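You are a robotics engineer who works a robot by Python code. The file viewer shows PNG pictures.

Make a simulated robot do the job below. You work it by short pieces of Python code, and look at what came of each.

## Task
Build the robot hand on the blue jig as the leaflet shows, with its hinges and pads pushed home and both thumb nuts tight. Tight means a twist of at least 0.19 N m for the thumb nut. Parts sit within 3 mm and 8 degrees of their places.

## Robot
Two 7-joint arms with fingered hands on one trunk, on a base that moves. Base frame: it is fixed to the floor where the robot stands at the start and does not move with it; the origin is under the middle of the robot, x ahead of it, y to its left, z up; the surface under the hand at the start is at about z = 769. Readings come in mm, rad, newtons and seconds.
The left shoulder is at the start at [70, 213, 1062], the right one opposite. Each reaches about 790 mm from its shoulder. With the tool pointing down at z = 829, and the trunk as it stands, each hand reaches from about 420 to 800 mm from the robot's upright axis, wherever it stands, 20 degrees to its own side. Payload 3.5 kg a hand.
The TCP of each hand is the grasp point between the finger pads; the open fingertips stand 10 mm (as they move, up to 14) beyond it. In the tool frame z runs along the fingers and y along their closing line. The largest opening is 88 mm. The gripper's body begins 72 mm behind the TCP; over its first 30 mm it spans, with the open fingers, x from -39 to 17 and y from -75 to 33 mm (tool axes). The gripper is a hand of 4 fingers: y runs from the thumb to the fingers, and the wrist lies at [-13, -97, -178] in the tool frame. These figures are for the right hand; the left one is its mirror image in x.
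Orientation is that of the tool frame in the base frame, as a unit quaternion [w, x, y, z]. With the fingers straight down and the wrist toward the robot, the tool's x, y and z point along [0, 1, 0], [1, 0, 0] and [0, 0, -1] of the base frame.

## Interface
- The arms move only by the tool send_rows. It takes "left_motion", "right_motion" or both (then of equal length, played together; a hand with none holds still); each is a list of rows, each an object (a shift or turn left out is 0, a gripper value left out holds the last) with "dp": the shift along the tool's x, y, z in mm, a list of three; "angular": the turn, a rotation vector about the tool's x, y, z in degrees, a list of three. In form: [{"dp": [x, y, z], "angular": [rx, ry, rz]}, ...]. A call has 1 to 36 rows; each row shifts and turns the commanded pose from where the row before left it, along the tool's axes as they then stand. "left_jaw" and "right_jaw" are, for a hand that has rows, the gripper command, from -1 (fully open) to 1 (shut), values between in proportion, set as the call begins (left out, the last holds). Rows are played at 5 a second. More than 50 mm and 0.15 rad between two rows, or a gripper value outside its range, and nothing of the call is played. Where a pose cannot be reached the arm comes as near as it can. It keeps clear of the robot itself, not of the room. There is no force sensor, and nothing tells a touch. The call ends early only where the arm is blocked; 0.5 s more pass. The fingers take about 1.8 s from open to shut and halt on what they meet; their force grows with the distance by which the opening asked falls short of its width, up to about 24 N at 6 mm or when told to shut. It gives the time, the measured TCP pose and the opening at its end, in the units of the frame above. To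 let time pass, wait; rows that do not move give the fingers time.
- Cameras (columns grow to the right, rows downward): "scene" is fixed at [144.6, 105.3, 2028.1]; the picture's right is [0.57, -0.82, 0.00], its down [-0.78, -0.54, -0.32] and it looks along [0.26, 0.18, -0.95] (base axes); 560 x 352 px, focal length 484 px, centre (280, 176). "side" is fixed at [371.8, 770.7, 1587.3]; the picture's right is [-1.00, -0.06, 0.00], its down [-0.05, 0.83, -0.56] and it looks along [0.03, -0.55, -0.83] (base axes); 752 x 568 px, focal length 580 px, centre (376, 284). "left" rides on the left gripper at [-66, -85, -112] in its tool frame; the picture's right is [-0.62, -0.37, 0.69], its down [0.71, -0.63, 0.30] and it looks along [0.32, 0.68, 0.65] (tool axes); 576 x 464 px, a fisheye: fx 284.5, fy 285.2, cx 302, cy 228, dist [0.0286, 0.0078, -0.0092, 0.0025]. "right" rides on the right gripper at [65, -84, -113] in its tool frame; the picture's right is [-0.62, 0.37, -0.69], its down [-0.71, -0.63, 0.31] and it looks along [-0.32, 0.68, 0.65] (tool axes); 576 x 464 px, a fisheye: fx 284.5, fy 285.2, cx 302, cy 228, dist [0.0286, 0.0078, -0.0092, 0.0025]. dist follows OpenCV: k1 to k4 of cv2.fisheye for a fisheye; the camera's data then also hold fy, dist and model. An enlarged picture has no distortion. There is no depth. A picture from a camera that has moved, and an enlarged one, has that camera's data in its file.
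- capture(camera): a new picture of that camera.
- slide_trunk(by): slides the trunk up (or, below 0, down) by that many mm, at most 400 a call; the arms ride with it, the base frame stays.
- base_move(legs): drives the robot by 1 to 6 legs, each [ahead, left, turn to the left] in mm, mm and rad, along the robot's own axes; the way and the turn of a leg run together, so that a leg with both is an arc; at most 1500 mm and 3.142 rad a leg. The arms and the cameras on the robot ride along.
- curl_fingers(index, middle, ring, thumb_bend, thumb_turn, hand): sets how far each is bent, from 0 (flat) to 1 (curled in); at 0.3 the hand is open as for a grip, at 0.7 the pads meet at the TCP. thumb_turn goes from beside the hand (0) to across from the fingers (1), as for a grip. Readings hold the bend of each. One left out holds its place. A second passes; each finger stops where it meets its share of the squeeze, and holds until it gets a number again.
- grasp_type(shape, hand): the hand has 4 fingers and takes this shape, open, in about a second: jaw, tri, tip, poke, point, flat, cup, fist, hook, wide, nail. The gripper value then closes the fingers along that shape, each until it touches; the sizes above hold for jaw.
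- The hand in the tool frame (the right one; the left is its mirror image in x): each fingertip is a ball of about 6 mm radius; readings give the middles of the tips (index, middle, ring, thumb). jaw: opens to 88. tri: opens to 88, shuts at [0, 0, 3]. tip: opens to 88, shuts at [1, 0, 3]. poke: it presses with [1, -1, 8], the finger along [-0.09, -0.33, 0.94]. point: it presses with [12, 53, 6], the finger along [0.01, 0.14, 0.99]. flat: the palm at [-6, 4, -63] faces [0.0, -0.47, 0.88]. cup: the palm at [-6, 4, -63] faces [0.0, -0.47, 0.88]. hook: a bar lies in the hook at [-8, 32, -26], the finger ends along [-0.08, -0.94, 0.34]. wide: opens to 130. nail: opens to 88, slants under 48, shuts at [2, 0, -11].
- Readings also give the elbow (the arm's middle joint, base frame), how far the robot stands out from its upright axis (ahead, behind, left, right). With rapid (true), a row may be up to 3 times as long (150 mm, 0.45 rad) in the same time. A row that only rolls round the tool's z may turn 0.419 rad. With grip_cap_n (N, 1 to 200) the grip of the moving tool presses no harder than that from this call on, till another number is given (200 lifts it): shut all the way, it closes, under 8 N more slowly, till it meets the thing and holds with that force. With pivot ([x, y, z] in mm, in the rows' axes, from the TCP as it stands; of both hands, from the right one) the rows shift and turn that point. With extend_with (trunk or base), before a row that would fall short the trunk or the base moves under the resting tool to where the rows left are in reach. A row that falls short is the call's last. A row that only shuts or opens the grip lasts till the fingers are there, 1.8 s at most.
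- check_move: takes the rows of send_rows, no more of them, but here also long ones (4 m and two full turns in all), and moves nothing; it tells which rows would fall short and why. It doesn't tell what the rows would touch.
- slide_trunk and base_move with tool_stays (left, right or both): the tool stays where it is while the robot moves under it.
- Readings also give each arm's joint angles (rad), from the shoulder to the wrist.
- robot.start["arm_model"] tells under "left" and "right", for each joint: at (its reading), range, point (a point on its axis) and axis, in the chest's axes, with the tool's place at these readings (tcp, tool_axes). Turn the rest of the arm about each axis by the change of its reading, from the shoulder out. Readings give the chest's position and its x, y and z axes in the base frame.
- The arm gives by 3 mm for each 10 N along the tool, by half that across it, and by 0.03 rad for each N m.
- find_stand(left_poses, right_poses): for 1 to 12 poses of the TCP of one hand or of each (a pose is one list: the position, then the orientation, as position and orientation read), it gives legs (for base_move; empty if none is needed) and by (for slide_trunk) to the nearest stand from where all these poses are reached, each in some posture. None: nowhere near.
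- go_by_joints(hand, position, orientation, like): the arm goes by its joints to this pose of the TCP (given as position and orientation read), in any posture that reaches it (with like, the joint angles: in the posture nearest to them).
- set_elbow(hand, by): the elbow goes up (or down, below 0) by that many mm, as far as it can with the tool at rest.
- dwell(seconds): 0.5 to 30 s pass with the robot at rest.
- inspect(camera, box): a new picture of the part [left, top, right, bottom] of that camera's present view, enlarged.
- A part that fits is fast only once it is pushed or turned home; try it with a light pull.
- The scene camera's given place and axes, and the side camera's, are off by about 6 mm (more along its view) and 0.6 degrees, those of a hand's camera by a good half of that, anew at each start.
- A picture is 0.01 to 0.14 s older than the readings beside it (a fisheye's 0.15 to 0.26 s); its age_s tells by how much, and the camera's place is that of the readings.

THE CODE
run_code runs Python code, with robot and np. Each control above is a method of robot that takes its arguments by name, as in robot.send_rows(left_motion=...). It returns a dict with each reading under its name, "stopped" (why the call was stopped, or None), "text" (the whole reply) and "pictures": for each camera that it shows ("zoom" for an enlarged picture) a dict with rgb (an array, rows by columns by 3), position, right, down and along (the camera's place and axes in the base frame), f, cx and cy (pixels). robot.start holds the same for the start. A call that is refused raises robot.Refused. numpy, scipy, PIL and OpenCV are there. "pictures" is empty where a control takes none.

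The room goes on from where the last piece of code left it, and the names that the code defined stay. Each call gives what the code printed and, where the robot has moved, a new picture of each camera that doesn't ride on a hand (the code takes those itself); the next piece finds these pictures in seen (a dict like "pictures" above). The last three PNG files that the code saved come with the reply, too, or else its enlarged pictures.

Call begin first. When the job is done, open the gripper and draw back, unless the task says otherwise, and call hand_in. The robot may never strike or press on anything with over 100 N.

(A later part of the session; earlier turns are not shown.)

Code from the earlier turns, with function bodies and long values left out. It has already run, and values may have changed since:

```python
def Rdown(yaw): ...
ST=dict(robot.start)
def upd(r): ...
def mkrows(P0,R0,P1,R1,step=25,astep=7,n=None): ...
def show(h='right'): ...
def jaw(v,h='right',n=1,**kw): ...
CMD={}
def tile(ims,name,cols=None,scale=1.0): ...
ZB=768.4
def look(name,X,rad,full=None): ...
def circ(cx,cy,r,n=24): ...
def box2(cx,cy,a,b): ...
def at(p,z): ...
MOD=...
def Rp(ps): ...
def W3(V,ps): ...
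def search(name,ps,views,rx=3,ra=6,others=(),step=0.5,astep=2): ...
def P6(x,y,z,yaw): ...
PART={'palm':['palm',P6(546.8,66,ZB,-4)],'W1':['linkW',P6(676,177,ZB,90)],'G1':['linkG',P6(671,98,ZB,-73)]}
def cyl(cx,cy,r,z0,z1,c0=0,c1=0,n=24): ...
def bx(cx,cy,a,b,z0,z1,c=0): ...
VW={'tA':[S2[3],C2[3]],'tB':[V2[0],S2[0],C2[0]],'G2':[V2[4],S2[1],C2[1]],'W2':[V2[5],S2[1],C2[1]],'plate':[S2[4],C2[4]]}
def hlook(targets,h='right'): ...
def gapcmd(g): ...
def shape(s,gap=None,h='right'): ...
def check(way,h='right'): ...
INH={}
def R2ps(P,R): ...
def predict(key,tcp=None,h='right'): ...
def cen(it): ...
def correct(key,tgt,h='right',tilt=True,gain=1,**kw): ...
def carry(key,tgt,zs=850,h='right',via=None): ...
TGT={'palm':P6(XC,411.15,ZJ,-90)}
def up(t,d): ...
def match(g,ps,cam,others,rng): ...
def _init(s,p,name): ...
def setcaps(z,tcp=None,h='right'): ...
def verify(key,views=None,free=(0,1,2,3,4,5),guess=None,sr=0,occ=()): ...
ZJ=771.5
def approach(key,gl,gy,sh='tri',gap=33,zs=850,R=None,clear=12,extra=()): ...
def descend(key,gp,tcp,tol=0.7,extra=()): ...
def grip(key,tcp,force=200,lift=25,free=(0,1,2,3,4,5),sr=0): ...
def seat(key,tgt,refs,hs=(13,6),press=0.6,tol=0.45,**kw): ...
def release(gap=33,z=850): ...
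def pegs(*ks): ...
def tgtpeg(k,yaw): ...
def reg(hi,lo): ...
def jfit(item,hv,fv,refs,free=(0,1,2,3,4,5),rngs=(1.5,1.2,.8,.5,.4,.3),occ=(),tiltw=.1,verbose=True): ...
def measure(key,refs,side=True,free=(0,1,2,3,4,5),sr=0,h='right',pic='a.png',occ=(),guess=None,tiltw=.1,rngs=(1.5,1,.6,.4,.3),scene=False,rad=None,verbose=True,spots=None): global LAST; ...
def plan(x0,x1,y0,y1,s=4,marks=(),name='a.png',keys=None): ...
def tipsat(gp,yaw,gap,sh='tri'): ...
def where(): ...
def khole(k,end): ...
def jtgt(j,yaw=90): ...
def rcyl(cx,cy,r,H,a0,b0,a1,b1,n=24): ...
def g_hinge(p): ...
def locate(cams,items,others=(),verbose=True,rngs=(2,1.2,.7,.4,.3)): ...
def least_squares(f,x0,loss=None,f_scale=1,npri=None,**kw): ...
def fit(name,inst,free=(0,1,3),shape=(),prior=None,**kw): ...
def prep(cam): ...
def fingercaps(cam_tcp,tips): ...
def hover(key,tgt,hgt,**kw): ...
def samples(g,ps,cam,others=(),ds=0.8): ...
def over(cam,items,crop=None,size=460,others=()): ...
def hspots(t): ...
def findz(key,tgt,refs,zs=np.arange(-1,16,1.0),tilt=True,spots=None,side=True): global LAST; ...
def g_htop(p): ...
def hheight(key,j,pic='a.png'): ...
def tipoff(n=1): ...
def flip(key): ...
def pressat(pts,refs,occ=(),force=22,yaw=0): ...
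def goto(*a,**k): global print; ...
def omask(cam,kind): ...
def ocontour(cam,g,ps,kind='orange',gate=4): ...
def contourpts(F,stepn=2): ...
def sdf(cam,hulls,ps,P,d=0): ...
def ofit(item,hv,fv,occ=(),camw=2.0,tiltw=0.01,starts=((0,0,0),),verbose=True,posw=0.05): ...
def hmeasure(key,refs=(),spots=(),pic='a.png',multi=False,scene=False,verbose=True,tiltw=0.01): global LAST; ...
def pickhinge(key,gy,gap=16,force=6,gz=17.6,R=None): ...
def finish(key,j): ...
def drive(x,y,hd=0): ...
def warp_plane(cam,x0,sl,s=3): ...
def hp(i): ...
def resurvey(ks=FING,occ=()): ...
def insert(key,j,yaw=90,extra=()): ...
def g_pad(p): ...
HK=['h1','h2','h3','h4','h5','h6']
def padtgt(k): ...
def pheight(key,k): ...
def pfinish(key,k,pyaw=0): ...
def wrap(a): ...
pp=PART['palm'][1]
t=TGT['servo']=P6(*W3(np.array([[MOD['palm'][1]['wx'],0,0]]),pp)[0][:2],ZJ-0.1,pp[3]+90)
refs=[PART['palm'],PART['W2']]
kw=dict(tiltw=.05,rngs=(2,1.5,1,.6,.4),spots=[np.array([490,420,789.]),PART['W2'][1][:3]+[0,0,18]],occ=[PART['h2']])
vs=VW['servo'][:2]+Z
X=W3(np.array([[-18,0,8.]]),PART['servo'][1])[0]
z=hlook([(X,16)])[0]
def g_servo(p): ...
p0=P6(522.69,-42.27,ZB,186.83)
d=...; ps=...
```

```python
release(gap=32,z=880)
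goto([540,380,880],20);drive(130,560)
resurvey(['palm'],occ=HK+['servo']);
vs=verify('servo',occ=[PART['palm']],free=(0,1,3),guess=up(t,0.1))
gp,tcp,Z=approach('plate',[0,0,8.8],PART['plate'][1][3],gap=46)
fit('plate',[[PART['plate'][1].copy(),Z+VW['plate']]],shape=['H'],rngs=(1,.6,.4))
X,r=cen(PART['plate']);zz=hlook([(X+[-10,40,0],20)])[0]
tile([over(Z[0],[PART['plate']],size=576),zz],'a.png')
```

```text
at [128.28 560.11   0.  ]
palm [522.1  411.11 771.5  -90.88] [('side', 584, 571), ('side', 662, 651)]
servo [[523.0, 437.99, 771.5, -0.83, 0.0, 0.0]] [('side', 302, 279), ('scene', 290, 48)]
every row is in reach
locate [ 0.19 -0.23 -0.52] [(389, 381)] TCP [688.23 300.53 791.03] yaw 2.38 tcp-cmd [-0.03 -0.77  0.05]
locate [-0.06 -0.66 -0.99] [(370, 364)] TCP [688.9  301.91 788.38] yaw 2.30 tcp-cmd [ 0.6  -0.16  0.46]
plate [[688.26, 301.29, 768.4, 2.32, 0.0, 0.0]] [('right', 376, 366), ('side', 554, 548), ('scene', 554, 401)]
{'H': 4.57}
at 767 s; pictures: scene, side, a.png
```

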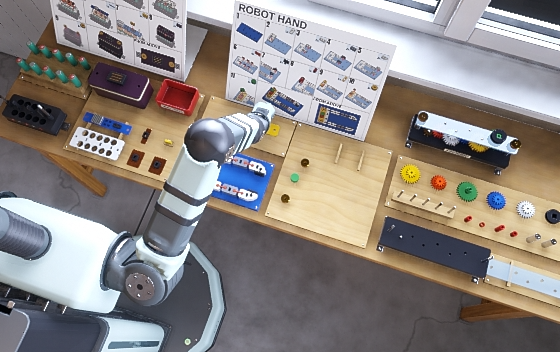

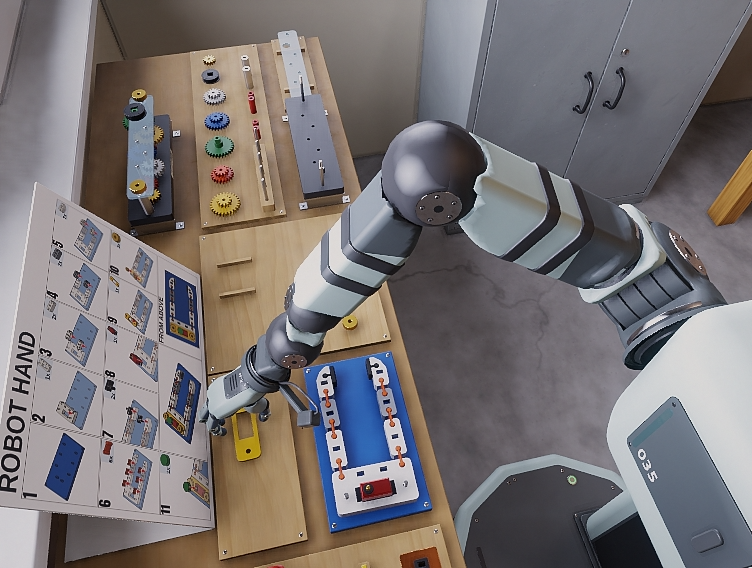

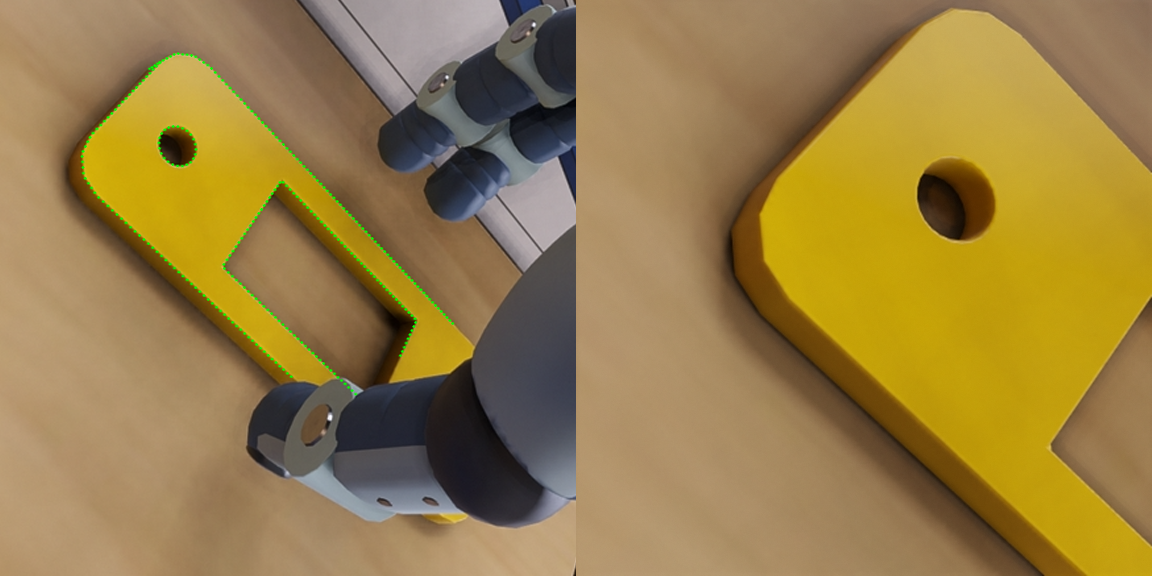

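```python
gp[2]=ZB+8.5
tcp,Z=descend('plate',gp,tcp,tol=0.9)
key='plate';INH[key]=(tcp[1].T@(PART[key][1][:3]-tcp[0]),tcp[1].T@Rp(PART[key][1]))
jaw(1,grip_cap_n=8);r=upd(robot.dwell(seconds=1));print(r['right_fingertips'])
measure('plate',[],tiltw=.03,rngs=(2.5,2,1.5,1,.6,.4),pic=None)
goto(dP=[0,0,8],step=4,settle=3)
measure('plate',[],tiltw=.03,rngs=(2.5,2,1.5,1,.6,.4),pic='a.png');print(ST['right_fingertips'])
```

```text
locate [ 0.63  0.85 -1.03] [(378, 366)] TCP [687.95 300.54 778.57] yaw 2.24 tcp-cmd [ 0.29 -0.92  2.12]
locate [ 0.16  0.94 -0.46] [(377, 373)] TCP [687.87 301.35 777.9 ] yaw 2.30 tcp-cmd [-0.1  -0.87  3.12]
locate [-0.23 -0.66  0.05] [(375, 369)] TCP [688.83 301.34 778.2 ] yaw 2.36 tcp-cmd [ 0.47 -0.83  4.43]
[[8.0, 13.9, 2.8], [-6.7, 14.1, 3.3], [-21.0, -6.3, -47.1], [-1.1, -30.2, 2.2]]
plate [688.78 301.61 769.17   0.43  -0.05  -0.06] cam [ 0.06 -1.07  0.5 ] [ 0.02 -0.03  0.06] ri120/322 si116/311
   in hand [-0.43 -1.35  9.6 ] tcp-cmd [ 1.64 -0.02  5.  ] gap 28.3
plate [687.18 301.15 768.86   1.33  -0.04   0.14] cam [ 0.66  0.24 -0.54] [ 0.09  0.   -0.01] ri111/280 si102/318
   in hand [ 0.15 -1.01 13.61] tcp-cmd [-0.28 -1.03  0.71] gap 19.0
[[6.8, 9.3, 3.3], [-6.6, 10.9, 3.0], [-21.1, -3.3, -53.8], [0.1, -23.5, 1.7]]
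at 773 s; pictures: scene, side, a.png
```

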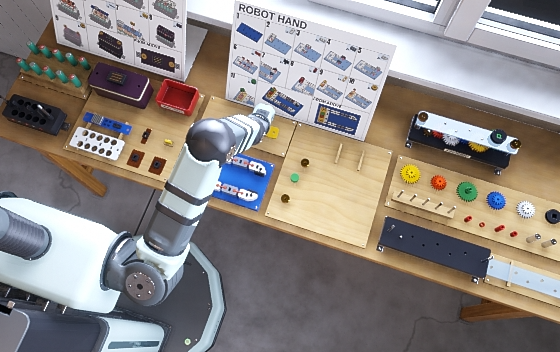

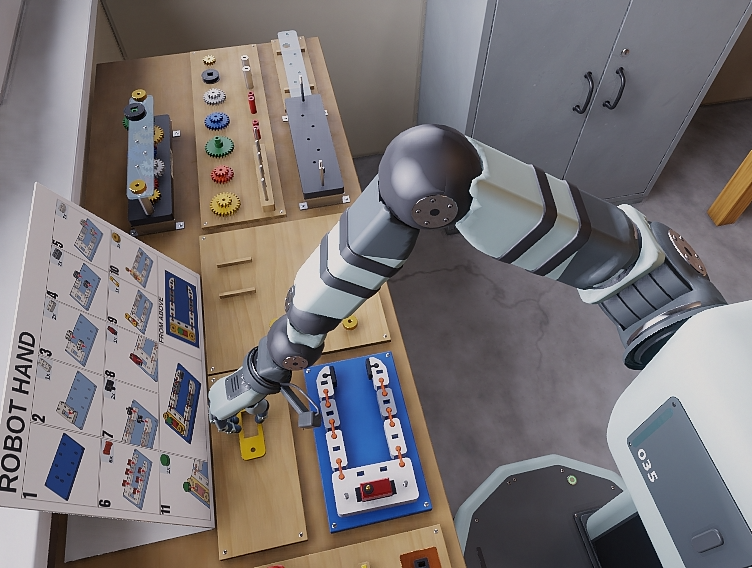

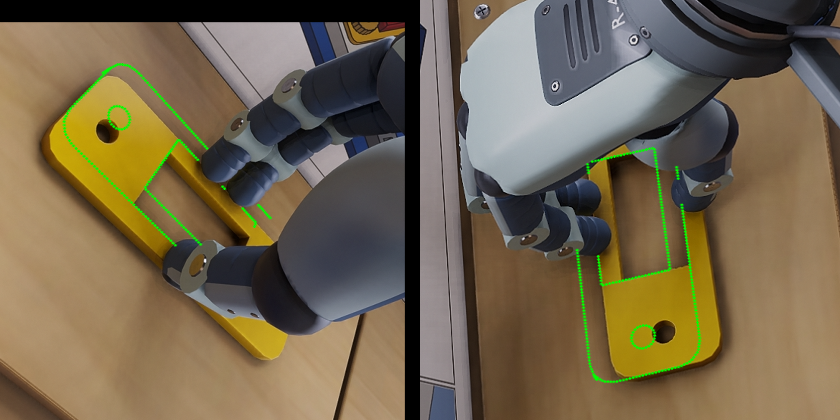

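```python
goto(dP=[0,0,15],step=5);jaw(gapcmd(46))
shape('nail');jaw(gapcmd(45));upd(robot.dwell(seconds=.5));print(ST['right_fingertips'],ST['right_finger_gap'])
goto([680,301,815],2,settle=3)
ps=PART['plate'][1];ps[:]=P6(680,301,ZB,2);X,r=cen(PART['plate']);s=setcaps(look('side',X,r));search('plate',ps,[s],4,6);fit('plate',[[ps,[s]]])
gp=W3(np.array([[0,0,8.]]),ps)[0];goto(gp,ps[3],step=10,settle=3)
Z=hlook([(X,r)]);tcp=locate(Z,[PART['plate']]);s=look('side',X,35)
tile([over(Z[0],[PART['plate']],crop=(gp,40),size=500),over(s,[PART['plate']],crop=(gp,45),size=500)],'a.png')
```

```text
[[0.8, 28.5, -10.4], [-7.9, -2.7, -40.4], [-21.1, -5.7, -47.1], [0.6, -29.3, -10.6]] 45.5
plate [[679.93, 299.45, 768.4, 2.71, 0.0, 0.0]] [('side', 441, 177)]
locate [-4.42  0.06  4.  ] [(387, 157)] TCP [675.08 299.56 779.88] yaw 2.32 tcp-cmd [-4.85  0.1   3.48]
at 782 s; pictures: scene, side, a.png
```

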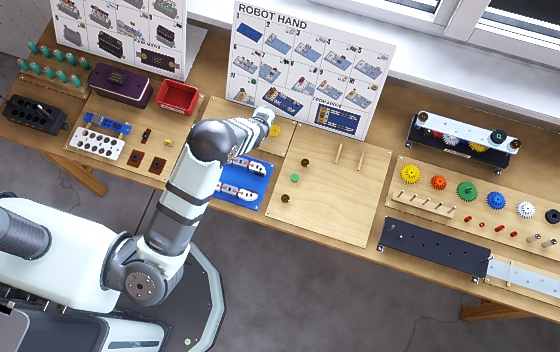

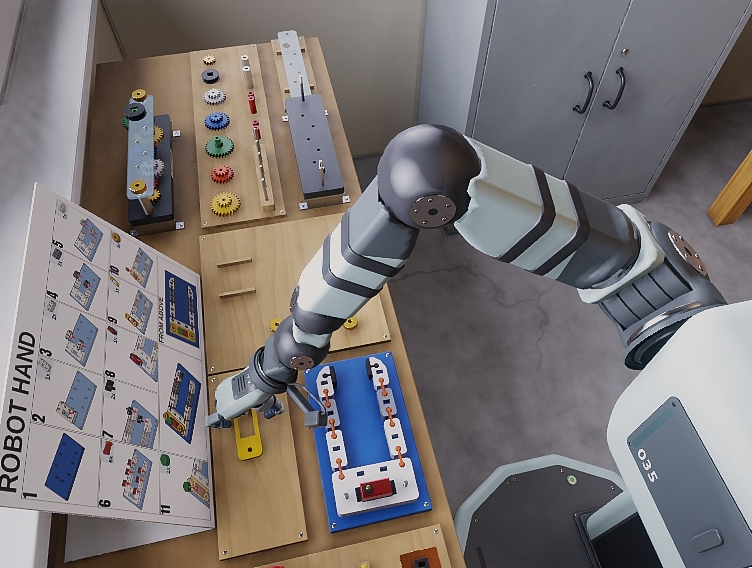

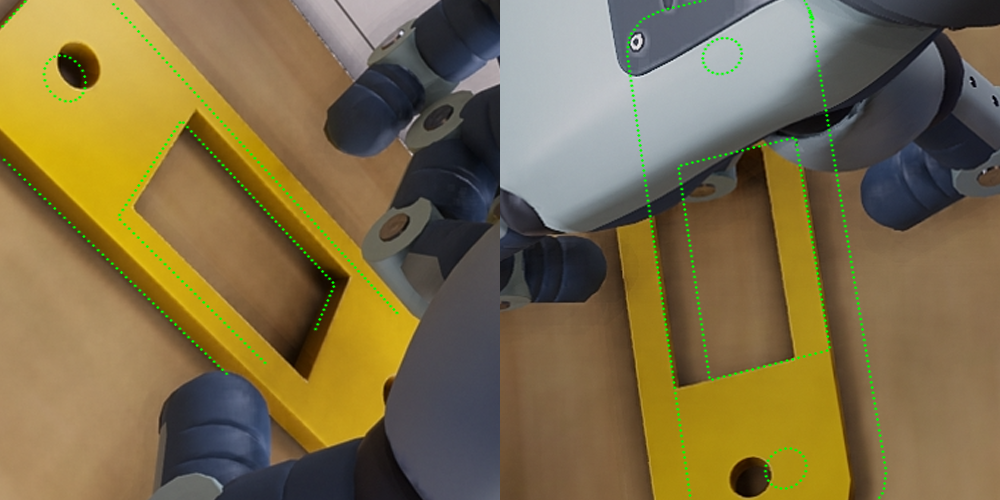

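```python
ps[:]=P6(686.5,299.5,ZB,2.5);s=setcaps(look('side',X,r));search('plate',ps,[s],3,4);fit('plate',[[ps,[s]]])
gp=W3(np.array([[0,0,4.]]),ps)[0];goto(gp,ps[3],step=10,settle=3)
X,r=cen(PART['plate']);Z=hlook([(X,r)]);tcp=locate(Z,[PART['plate']]);s=look('side',X,35);print(gp,ST['right_fingertips'])
tile([over(Z[0],[PART['plate']],crop=(gp,40),size=500),over(s,[PART['plate']],crop=(gp,45),size=500)],'a.png')
```

```text
plate [[686.13, 299.74, 768.4, 2.69, 0.0, 0.0]] [('side', 367, 337)]
locate [-1.18  0.67 -1.52] [(361, 360)] TCP [686.69 299.54 771.67] yaw 2.29 tcp-cmd [ 0.56 -0.2  -0.73]
[686.13 299.74 772.4 ] [[0.8, 28.5, -10.4], [-7.9, -2.7, -40.4], [-21.1, -5.7, -47.1], [0.6, -29.3, -10.6]]
at 782 s; pictures: scene, side, a.png
```

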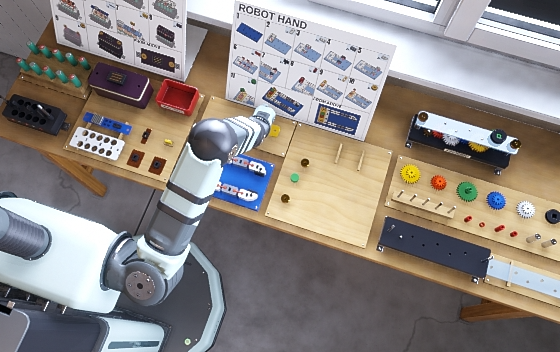

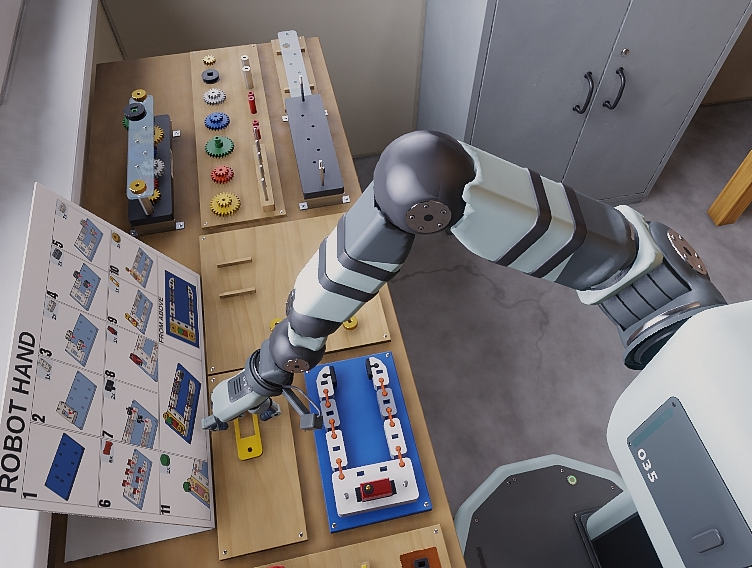

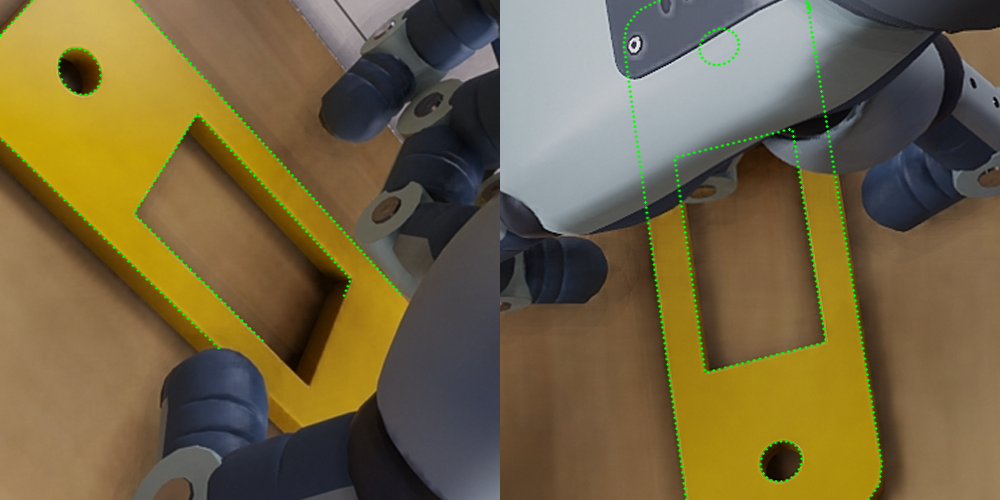

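```python
e0=(tcp[0]-CMD['right'][0])[2];goto(dP=[-0.3,0.2,-5],step=2.5,settle=3)
for i in range(5):
    Z=hlook([(X,r)]);tcp=locate(Z,[PART['plate']]);e=(tcp[0]-CMD['right'][0])[2]
    if e-e0>1.0 or tcp[0][2]<763.6: break
    goto(dP=[0,0,-1.2],settle=3)
key='plate';INH[key]=(tcp[1].T@(PART[key][1][:3]-tcp[0]),tcp[1].T@Rp(PART[key][1]))
jaw(1,grip_cap_n=5);rr=upd(robot.dwell(seconds=1.5));print(rr['right_fingertips'],rr['right_finger_gap'])
measure('plate',[],tiltw=.03,rngs=(2.5,2,1.5,1,.6,.4),pic='b.png',sr=3)
```

```text
locate [-0.07 -0.83 -0.37] [(356, 341)] TCP [686.   299.03 767.46] yaw 2.32 tcp-cmd [ 0.17 -0.91  0.06]
locate [-0.49  0.67 -0.6 ] [(351, 340)] TCP [685.92 298.89 766.08] yaw 2.30 tcp-cmd [ 0.09 -1.05 -0.12]
locate [-0.25 -0.16 -0.43] [(344, 326)] TCP [685.76 298.81 764.68] yaw 2.25 tcp-cmd [-0.08 -1.13 -0.32]
locate [-0.22 -0.47 -0.48] [(342, 324)] TCP [685.7  298.94 764.44] yaw 2.26 tcp-cmd [-0.14 -1.    0.64]
[[2.5, 20.9, -11.5], [-6.5, -2.1, -47.5], [-20.6, -4.0, -53.8], [1.1, -22.1, -11.6]] 29.4
plate [685.76 300.08 768.2    3.43  -0.13   0.26] cam [ 0.09  0.07 -0.  ] [ 0.   -0.02  0.05] ri313/321 si283/311
   in hand [ 1.28 -0.47 -4.75] tcp-cmd [ 0.48 -1.17 -0.34] gap 29.4
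at 789 s; pictures: scene, side, b.png
```

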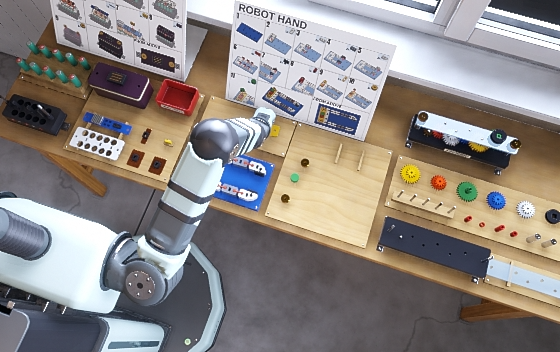

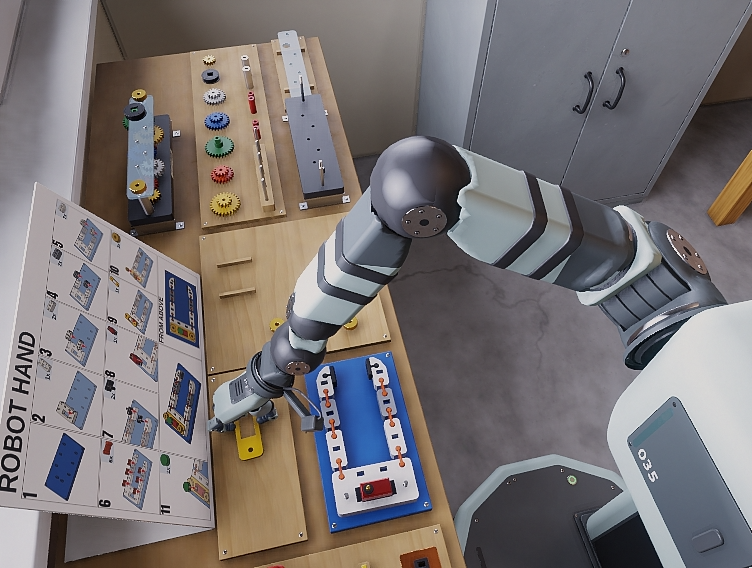

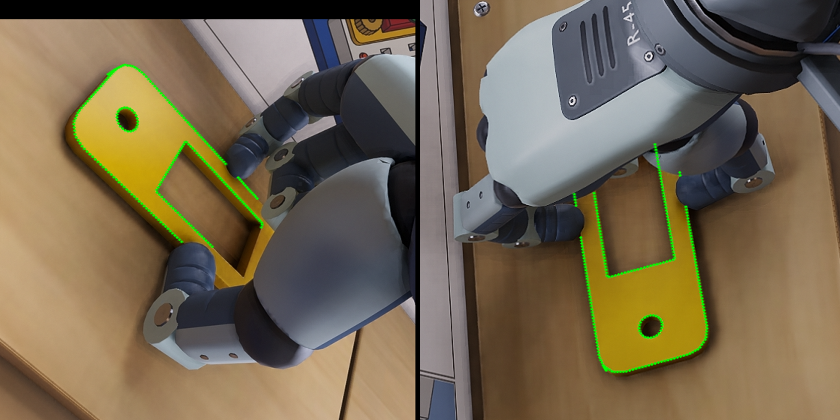

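```python
goto(dP=[0,0,8],step=8,settle=3)
measure('plate',[],tiltw=.02,rngs=(3,2.5,2,1.5,1,.6,.4),pic='b.png');print(ST['right_fingertips'])
```

```text
plate [686.4  300.34 772.92   3.89  -4.46  -2.8 ] cam [-0.59 -0.08 -0.42] [0.01 0.1  0.13] ri297/313 si263/309
   in hand [ 1.03 -0.69 -2.62] tcp-cmd [ 1.32 -0.62 -1.49] gap 28.3
[[2.6, 19.0, -11.7], [-6.5, -2.1, -47.5], [-20.6, -4.0, -53.8], [1.1, -22.1, -11.6]]
at 790 s; pictures: scene, side, b.png
```

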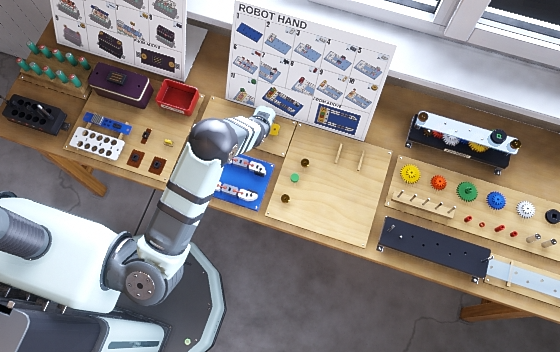

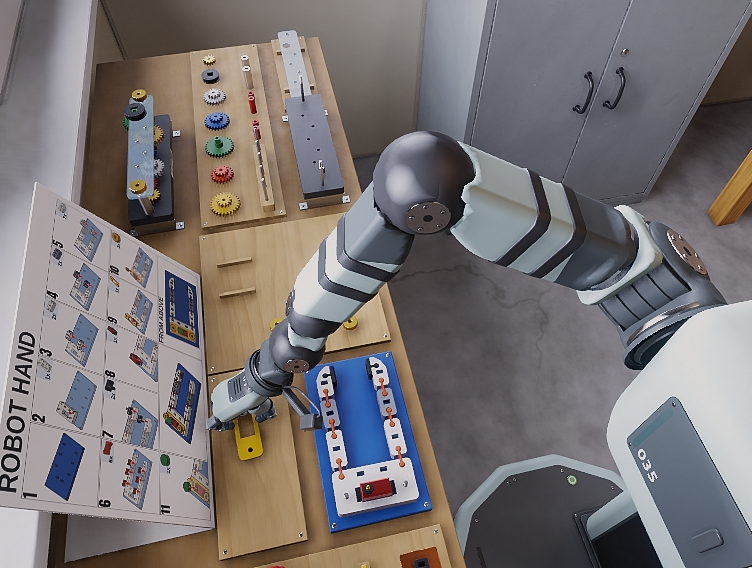

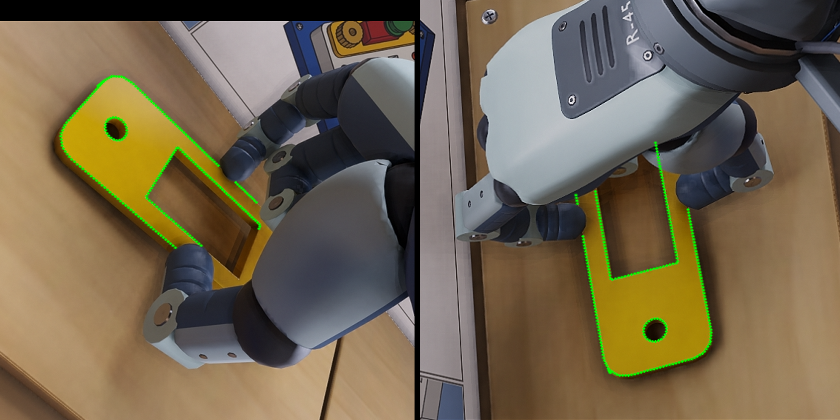

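```python
goto(dP=[0,0,4],step=4,settle=3)
measure('plate',[],tiltw=.02,rngs=(3,2.5,2,1.5,1,.6,.4),pic=None);print(ST['right_fingertips'])
upd(robot.dwell(seconds=2))
measure('plate',[],tiltw=.02,rngs=(3,2.5,2,1.5,1,.6,.4),pic=None);print(ST['right_fingertips'])
P,R=LAST[0][0].tcp;tp_=np.array(ST['right_fingertips'])
zz=hlook([(P+R@tp_[0],14),(P+R@tp_[3],14)]);s=look('side',P+R@[0,0,-10],30)
tile([over(zz[0],[],crop=(P+R@tp_[0],16),size=400),over(zz[1],[],crop=(P+R@tp_[3],16),size=400),over(s,[PART['plate']],crop=(P+R@[0,0,-10],40),size=400)],'a.png')
```

```text
plate [686.21 300.34 777.6    3.68  -6.24  -1.43] cam [-1.   -0.71  0.33] [ 0.03 -0.02  0.01] ri306/318 si261/307
   in hand [ 0.92 -0.72 -2.07] tcp-cmd [ 1.15 -0.5  -0.25] gap 28.3
[[2.6, 19.0, -11.7], [-6.5, -2.1, -47.5], [-20.6, -4.0, -53.8], [1.1, -22.1, -11.6]]
plate [687.04 300.59 777.19   0.49  -8.48   0.92] cam [-0.97 -0.8  -0.03] [-0.03 -0.02 -0.04] ri304/325 si284/312
   in hand [ 1.21  0.08 -1.91] tcp-cmd [ 1.19 -0.58 -0.51] gap 27.6
[[1.7, 20.2, -10.8], [-6.5, -2.1, -47.5], [-20.6, -4.0, -53.8], [1.6, -22.2, -10.8]]
at 793 s; pictures: scene, side, a.png
```

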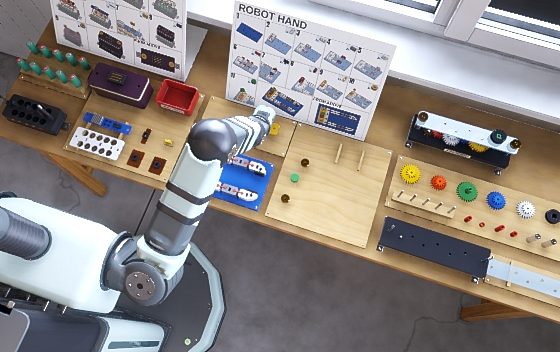

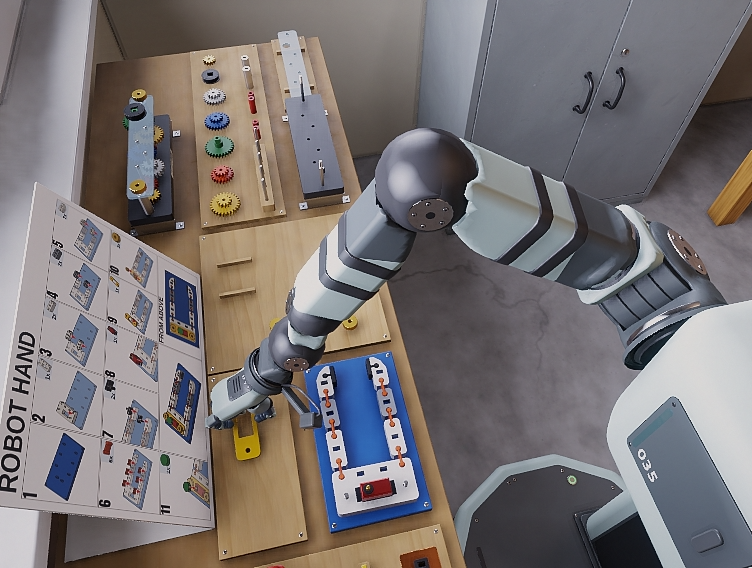

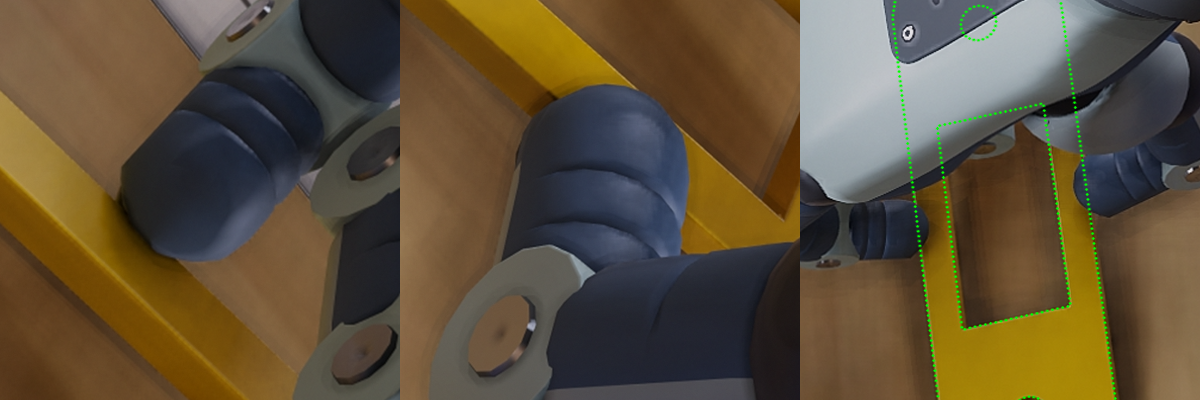

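```python
P,R=CMD['right'];ps=PART['plate'][1]
d=np.array([679.5-ps[0],36.5-ps[1],0])
ok=check([(P+[0,0,3],R),(P+d+[0,0,3],R),(P+d+[0,0,-1],R)])
if ok:
    rows=mkrows(P,R,P+[0,-6,3],R,n=1)+mkrows(P+[0,-6,3],R,P+d+[0,60,3],R,step=20)+mkrows(P+d+[0,60,3],R,P+d+[0,0,3],R,step=10)+[{'dp':[0,0,0]}]+mkrows(P+d+[0,0,3],R,P+d+[0,0,-0.3],R,step=2)+[{'dp':[0,0,0]}]*2
    upd(robot.send_rows(right_motion=rows));CMD['right'][0]=P+d+[0,0,-0.3]
    print(ST['right_fingertips'])
    measure('plate',[],tiltw=.02,rngs=(3,2.5,2,1.5,1,.6,.4),pic='a.png',guess=P6(679.5,36.5,ZB+9,2),sr=3)
```

```text
every row is in reach
[[1.7, 18.9, -10.7], [-6.5, -2.1, -47.5], [-20.6, -4.0, -53.8], [1.5, -21.9, -11.0]]
plate [677.82  33.94 777.86   3.46  -0.07  -0.45] cam [ 0.1   0.61 -0.26] [ 0.21 -0.04 -0.62] ri311/319 si287/388
   in hand [ 0.95 -0.17 -1.35] tcp-cmd [-0.27 -2.87  1.02] gap 27.3
at 797 s; pictures: scene, side, a.png
```

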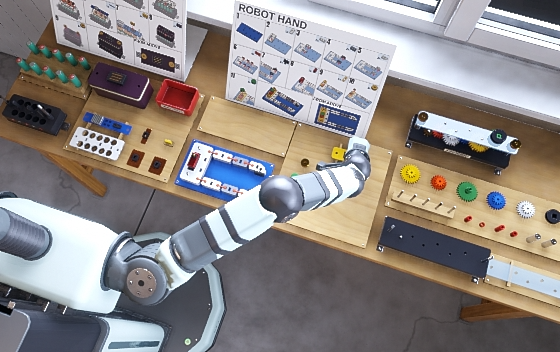

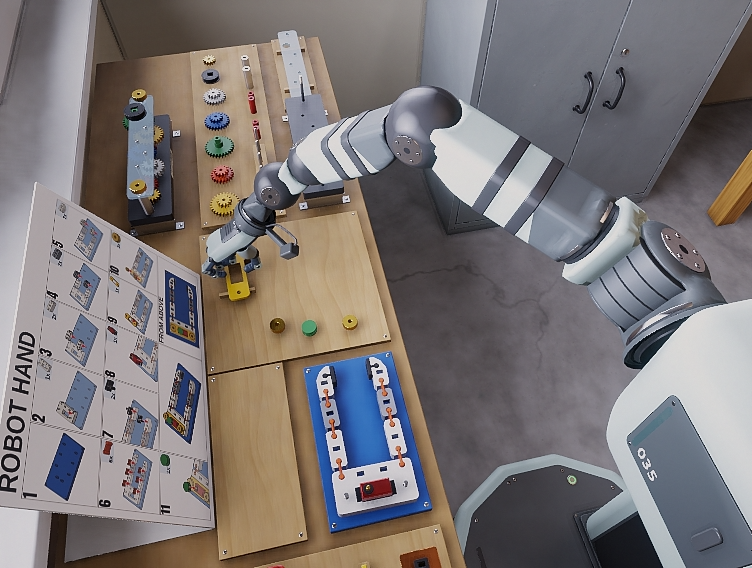

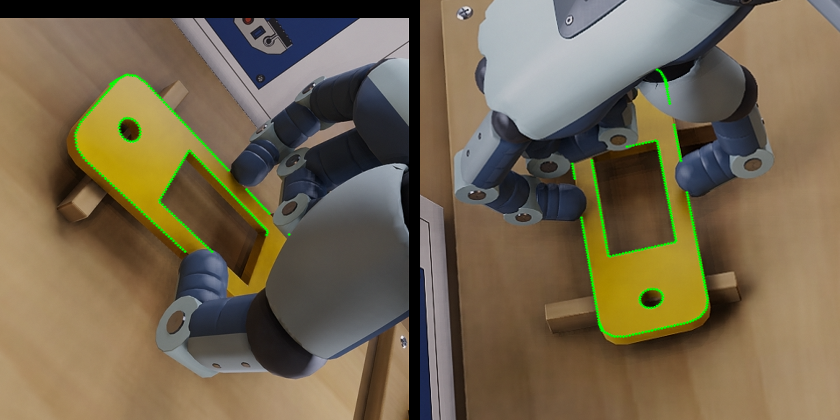

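```python
jaw(gapcmd(45));upd(robot.dwell(seconds=.5));goto(dP=[0,0,30],step=8);goto([None,None,840]);goto([600,120,860],0)
shape('tri',46);drive(110,330)
ps=PART['plate'][1];ps[2]=ZB+9;ps[4:]=0;X,r=cen(PART['plate']);s=setcaps(look('side',X,r));search('plate',ps,[s],3,4);fit('plate',[[ps,[s]]])
gp,tcp,Z=approach('plate',[0,0,5.6],ps[3],gap=44)
tcp,Z=descend('plate',gp,tcp,tol=0.7)
key='plate';INH[key]=(tcp[1].T@(PART[key][1][:3]-tcp[0]),tcp[1].T@Rp(PART[key][1]))
jaw(1,grip_cap_n=6);rr=upd(robot.dwell(seconds=1));print(rr['right_fingertips'])
goto(dP=[0,0,5],step=2.5,settle=3)
measure('plate',[],tiltw=.02,rngs=(3,2.5,2,1.5,1,.6,.4),pic=None)
upd(robot.dwell(seconds=3))
measure('plate',[],tiltw=.02,rngs=(3,2.5,2,1.5,1,.6,.4),pic='a.png');print(ST['right_fingertips'])
```

```text
at [112.11 324.84   0.  ]
plate [[677.73, 33.72, 777.4, 3.08, 0.0, 0.0]] [('side', 554, 478)]
every row is in reach
locate [ 0.73  0.45 -1.39] [(390, 377)] TCP [679.38  31.34 799.31] yaw 2.88 tcp-cmd [ 1.65 -2.38 -0.65]
locate [ 0.11  0.   -0.54] [(367, 359)] TCP [677.95  35.06 796.9 ] yaw 2.86 tcp-cmd [ 1.88 -1.04 -0.72]
locate [-0.89 -0.42 -0.55] [(376, 362)] TCP [676.57  33.24 783.37] yaw 2.81 tcp-cmd [ 0.72 -1.51 -0.34]
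locate [ 1.42 -1.04 -0.79] [(372, 363)] TCP [677.76  33.21 783.12] yaw 2.84 tcp-cmd [ 0.76 -2.01 -0.22]
[[7.1, 19.0, 4.7], [-6.8, 20.3, 4.5], [-21.4, -5.2, -53.8], [0.1, -23.1, 2.9]]
plate [677.71  34.25 783.75   2.19   0.72   0.7 ] cam [0.3  0.46 0.36] [-0.08 -0.18  0.15] ri325/338 si366/447
   in hand [ 1.23 -1.11  5.26] tcp-cmd [ 1.83 -2.12  0.68] gap 27.6
plate [677.65  34.01 783.35   2.93  -0.64   0.02] cam [0.42 0.25 0.12] [ 0.02 -0.13 -0.01] ri324/329 si320/435
   in hand [ 1.15 -1.17  5.21] tcp-cmd [ 1.84 -2.3   0.22] gap 28.1
[[8.1, 18.7, 3.9], [-6.4, 18.6, 3.4], [-21.1, -4.2, -55.1], [0.9, -22.7, 2.7]]
at 822 s; pictures: scene, side, a.png
```

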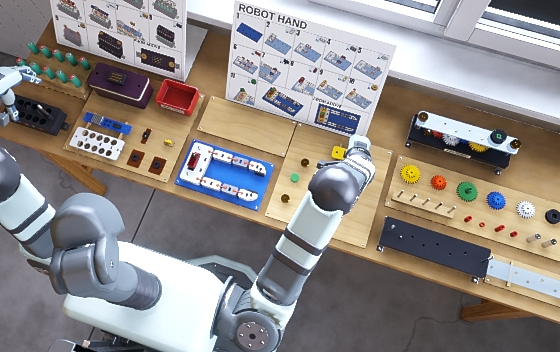

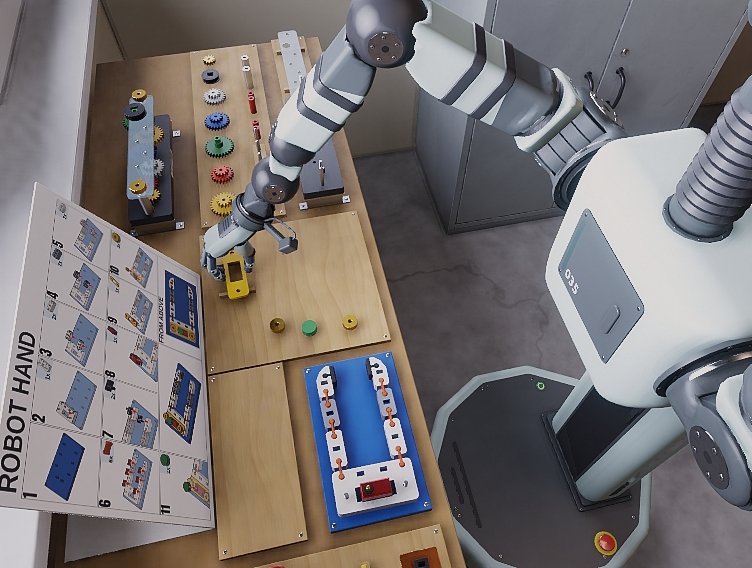

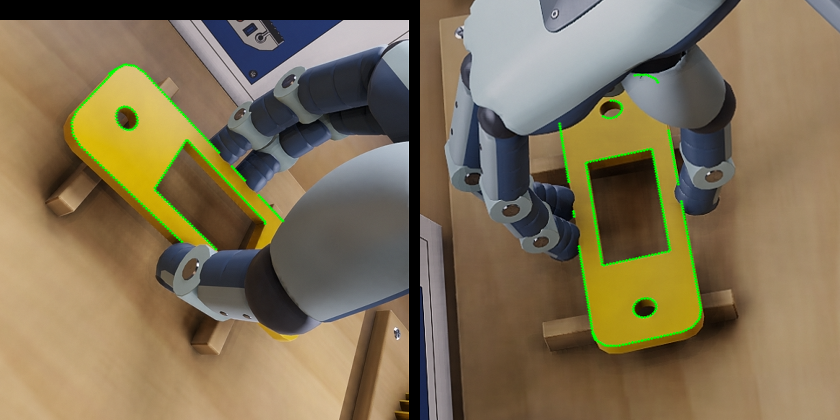

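```python
goto([None,None,865],step=10);goto([600,80,865],45,step=15,astep=5);goto([560,100,865],80,step=15,astep=5)
drive(50,560)
pp=PART['palm'][1];c0=W3(np.array([[MOD['palm'][1]['sx'],0,0]]),pp)[0];t=TGT['plate']=P6(c0[0]+0.15,c0[1],ZJ+20.35,pp[3]+180);print(t)
refs=[PART['palm'],PART['W2']];kw=dict(tiltw=.03,rngs=(2,1.5,1,.6,.4),spots=[np.array([490,412,789.]),PART['W2'][1][:3]+[0,0,18]],occ=[PART['h2'],PART['servo']])
measure('plate',[],side=False,tiltw=.02,rngs=(3,2.5,2,1.5,1,.6,.4),pic=None)
carry('plate',up(t,31),zs=865);ps=measure('plate',refs,pic=None,**kw)
for i in range(3):
    correct('plate',up(t,18.5),step=5);ps=measure('plate',refs,**kw)
    if np.linalg.norm(ps[:2]-t[:2])<0.7 and abs(ps[3]-t[3])<0.8 and np.abs(ps[4:]).max()<1:break
```

```text
at [ 51.66 557.9    0.  ]
[522.67 438.25 791.85  89.12   0.     0.  ]
plate [497.56 328.45 861.85  79.05   3.82  -2.02] cam [-0.  0. -0.] [ 0. -0. -0.] ri184/330
   in hand [ 1.71 -3.86  3.11] tcp-cmd [ 0.4   0.   -0.32] gap 28.5
plate [523.21 438.86 819.42  88.5    1.94  -0.5 ] cam [ 0.05 -0.09  0.05] [0.16 0.13 0.05] ri164/335 ri*443/462 ri*251/274 ri*309/313 si62/246
   in hand [ 1.34 -2.71  5.15] tcp-cmd [ 0.18 -0.37 -1.31] gap 26.8
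plate [523.74 438.68 809.09  88.77   1.59  -0.27] cam [ 0.05 -0.07  0.1 ] [0.15 0.16 0.02] ri187/338 ri*437/460 ri*266/274 ri*305/311 si94/238
   in hand [ 1.21 -1.73  6.43] tcp-cmd [ 1.14 -0.81 -1.18] gap 26.8
plate [523.07 438.51 808.88  90.92  -0.34   1.82] cam [ 0.01 -0.05  0.03] [0.14 0.02 0.03] ri166/342 ri*445/469 ri*259/267 ri*310/313 si120/234
   in hand [ 0.92 -0.97  7.3 ] tcp-cmd [ 1.28 -1.14 -1.69] gap 27.0
plate [522.28 438.47 809.41  89.09   0.52   0.04] cam [ 0.03 -0.07  0.04] [0.18 0.02 0.  ] ri160/342 ri*442/465 ri*267/276 ri*309/310 si107/239
   in hand [ 0.86 -0.8   7.51] tcp-cmd [ 0.82 -1.11 -2.39] gap 27.0
at 838 s; pictures: scene, side, a.png
```

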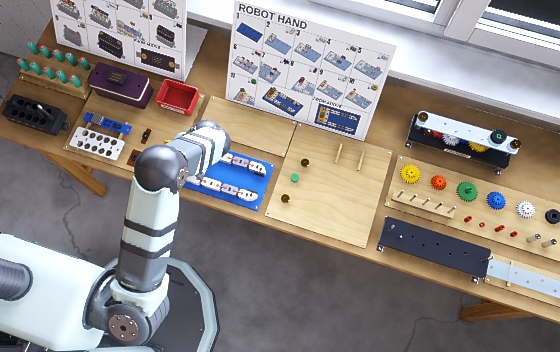

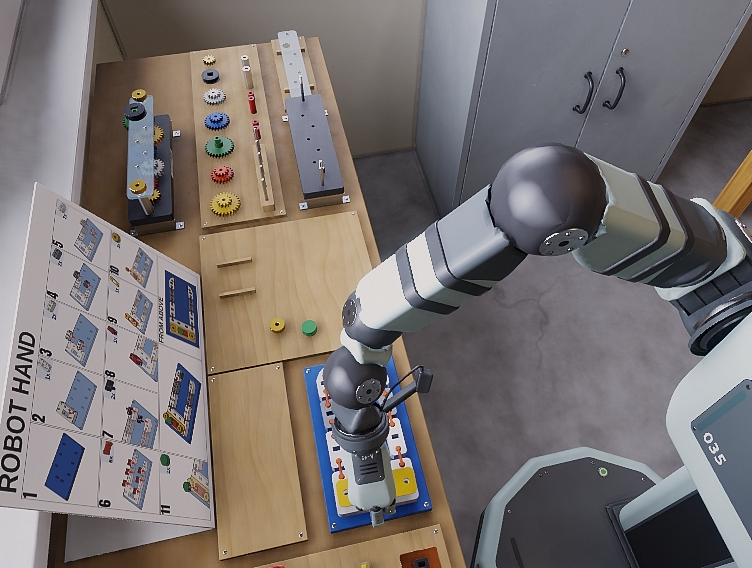

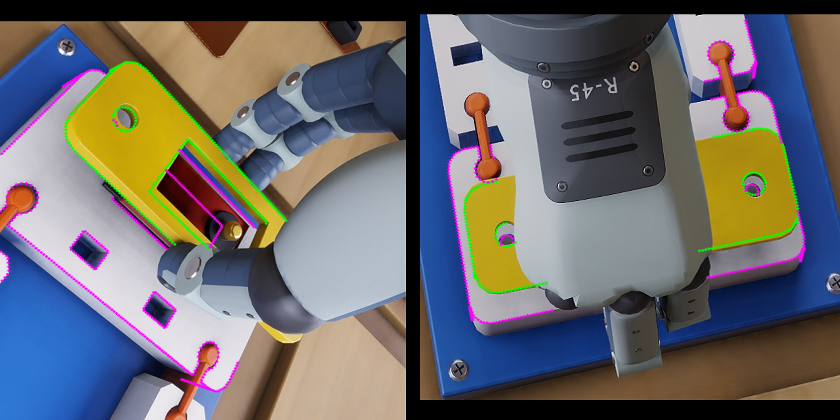

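```python
def remeasure(key,refs,dzs=(0,2,4),pic='a.png',**kw):
    nm,ps=PART[key];Z,fv=LAST;base=ps.copy();best=None
    for dz in dzs:
        for dy in (-1.5,0,1.5):
            a=base.copy();a[2]+=dz;a[1]+=dy
            q=fit(nm,[[a,Z[:1]+fv]],free=(0,1,2,3,4,5),rngs=(2,1.5,1,.6,.4),prior=[.02,.02,.02,.02,.02,.02],verbose=False);sc=sum(x[2] for x in q)
            if best is None or sc>best[0]: best=(sc,a,q)
    print(best);return measure(key,refs,guess=best[1],pic=pic,**kw)
ps=remeasure('plate',refs,**kw);print(ST['right_fingertips'])
```

```text
(509, array([522.36, 438.29, 811.35,  88.43,  -8.4 ,  -0.45]), [('right', 337, 291), ('side', 239, 218)])
plate [522.37 438.3  811.36  88.43  -8.34  -0.48] cam [ 0.03 -0.09  0.07] [0.2  0.03 0.  ] ri262/337 ri*440/463 ri*268/275 ri*310/310 si210/239
   in hand [ 0.76 -1.2   5.6 ] tcp-cmd [ 0.83 -1.12 -2.38] gap 27.0
[[7.3, 19.4, 4.1], [-6.7, 20.6, 3.3], [-21.1, -4.2, -55.1], [0.5, -23.1, 2.4]]
at 838 s; pictures: a.png
```

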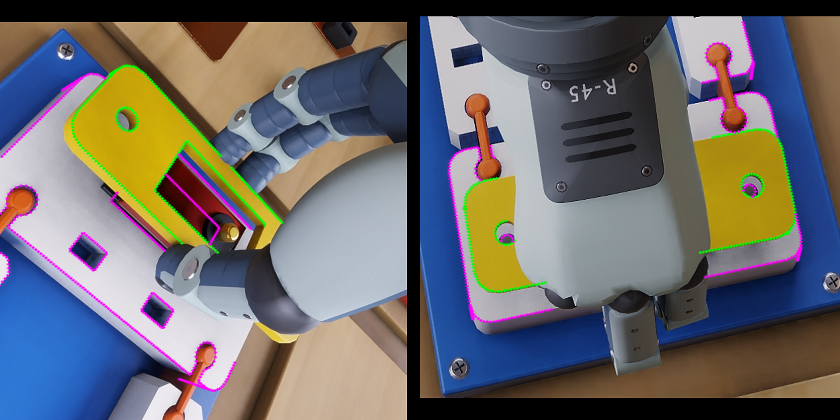

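```python
show()
for i in range(3):
    correct('plate',up(t,18.5),step=5,astep=3);ps=measure('plate',refs,**kw)
    if np.linalg.norm(ps[:2]-t[:2])<0.7 and abs(ps[3]-t[3])<0.8 and np.abs(ps[4:]).max()<1:break
show()
```

```text
T [524.06 440.6  816.5 ] yaw 88.57 tilt [-7.72 -0.43] gap 27.0 t 837.7
plate [522.74 438.7  810.4   89.18   0.29  -0.3 ] cam [ 0.07 -0.12  0.19] [ 0.19  0.17 -0.02] ri241/335 ri*374/401 ri*273/287 ri*303/306 si225/273
   in hand [ 1.26 -0.62  6.4 ] tcp-cmd [ 1.35 -1.27 -1.55] gap 27.0
T [524.38 440.61 816.8 ] yaw 89.28 tilt [ 0.31 -0.28] gap 27.0 t 839.6
at 840 s; pictures: scene, side, a.png
```

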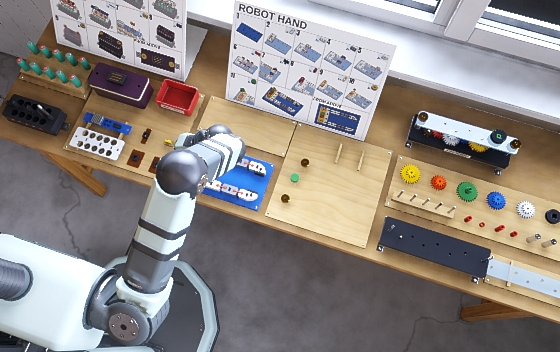

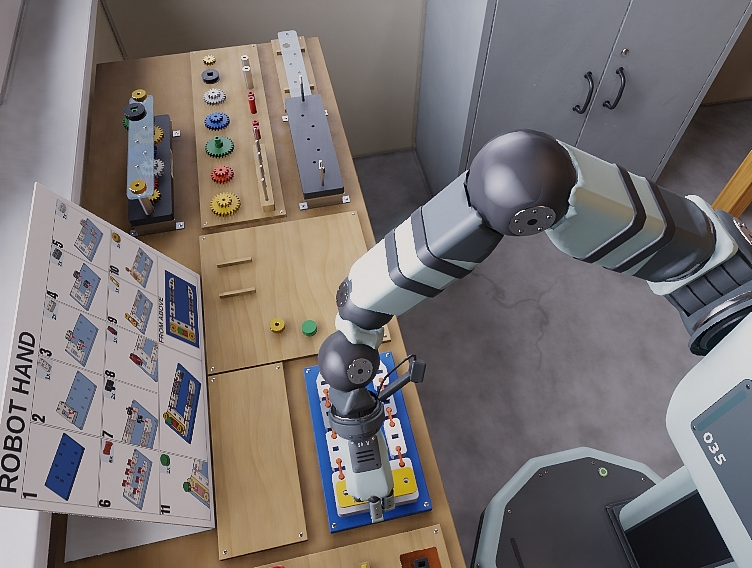

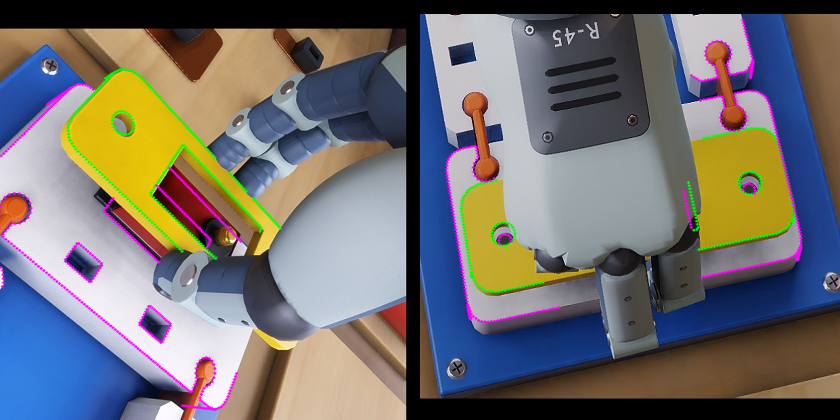

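```python
d=t[:2]-ps[:2];goto(dP=[d[0]*.7,d[1]*.7,t[2]+9.5-ps[2]],step=2,settle=3);ps=measure('plate',refs,**kw);print(ps-t)
if ps[2]-t[2]<11 and np.abs(ps[4:]).max()<2.5:
    d=t[:2]-ps[:2];goto(dP=[d[0]*.5,d[1]*.5,t[2]+2.0-ps[2]],step=2,settle=3);ps=measure('plate',refs,**kw);print(ps-t)
```

```text
plate [521.93 438.67 801.86  89.3    0.21  -0.39] cam [ 0.06 -0.09  0.14] [ 0.24  0.   -0.06] ri254/339 ri*368/410 ri*279/287 ri*312/315 si212/269
   in hand [ 0.82 -1.28  5.5 ] tcp-cmd [ 0.16 -0.3  -1.92] gap 27.0
[-0.74  0.42 10.01  0.18  0.21 -0.39]
plate [523.19 438.4  794.35  89.46   0.37  -0.32] cam [-0.06  0.04 -0.04] [0.02 0.07 0.08] ri248/282 ri*338/376 ri*313/317 si224/255
   in hand [ 0.87 -1.31  5.49] tcp-cmd [ 1.09 -0.31 -1.44] gap 27.5
[ 0.51  0.15  2.5   0.34  0.37 -0.32]
at 843 s; pictures: scene, side, a.png
```

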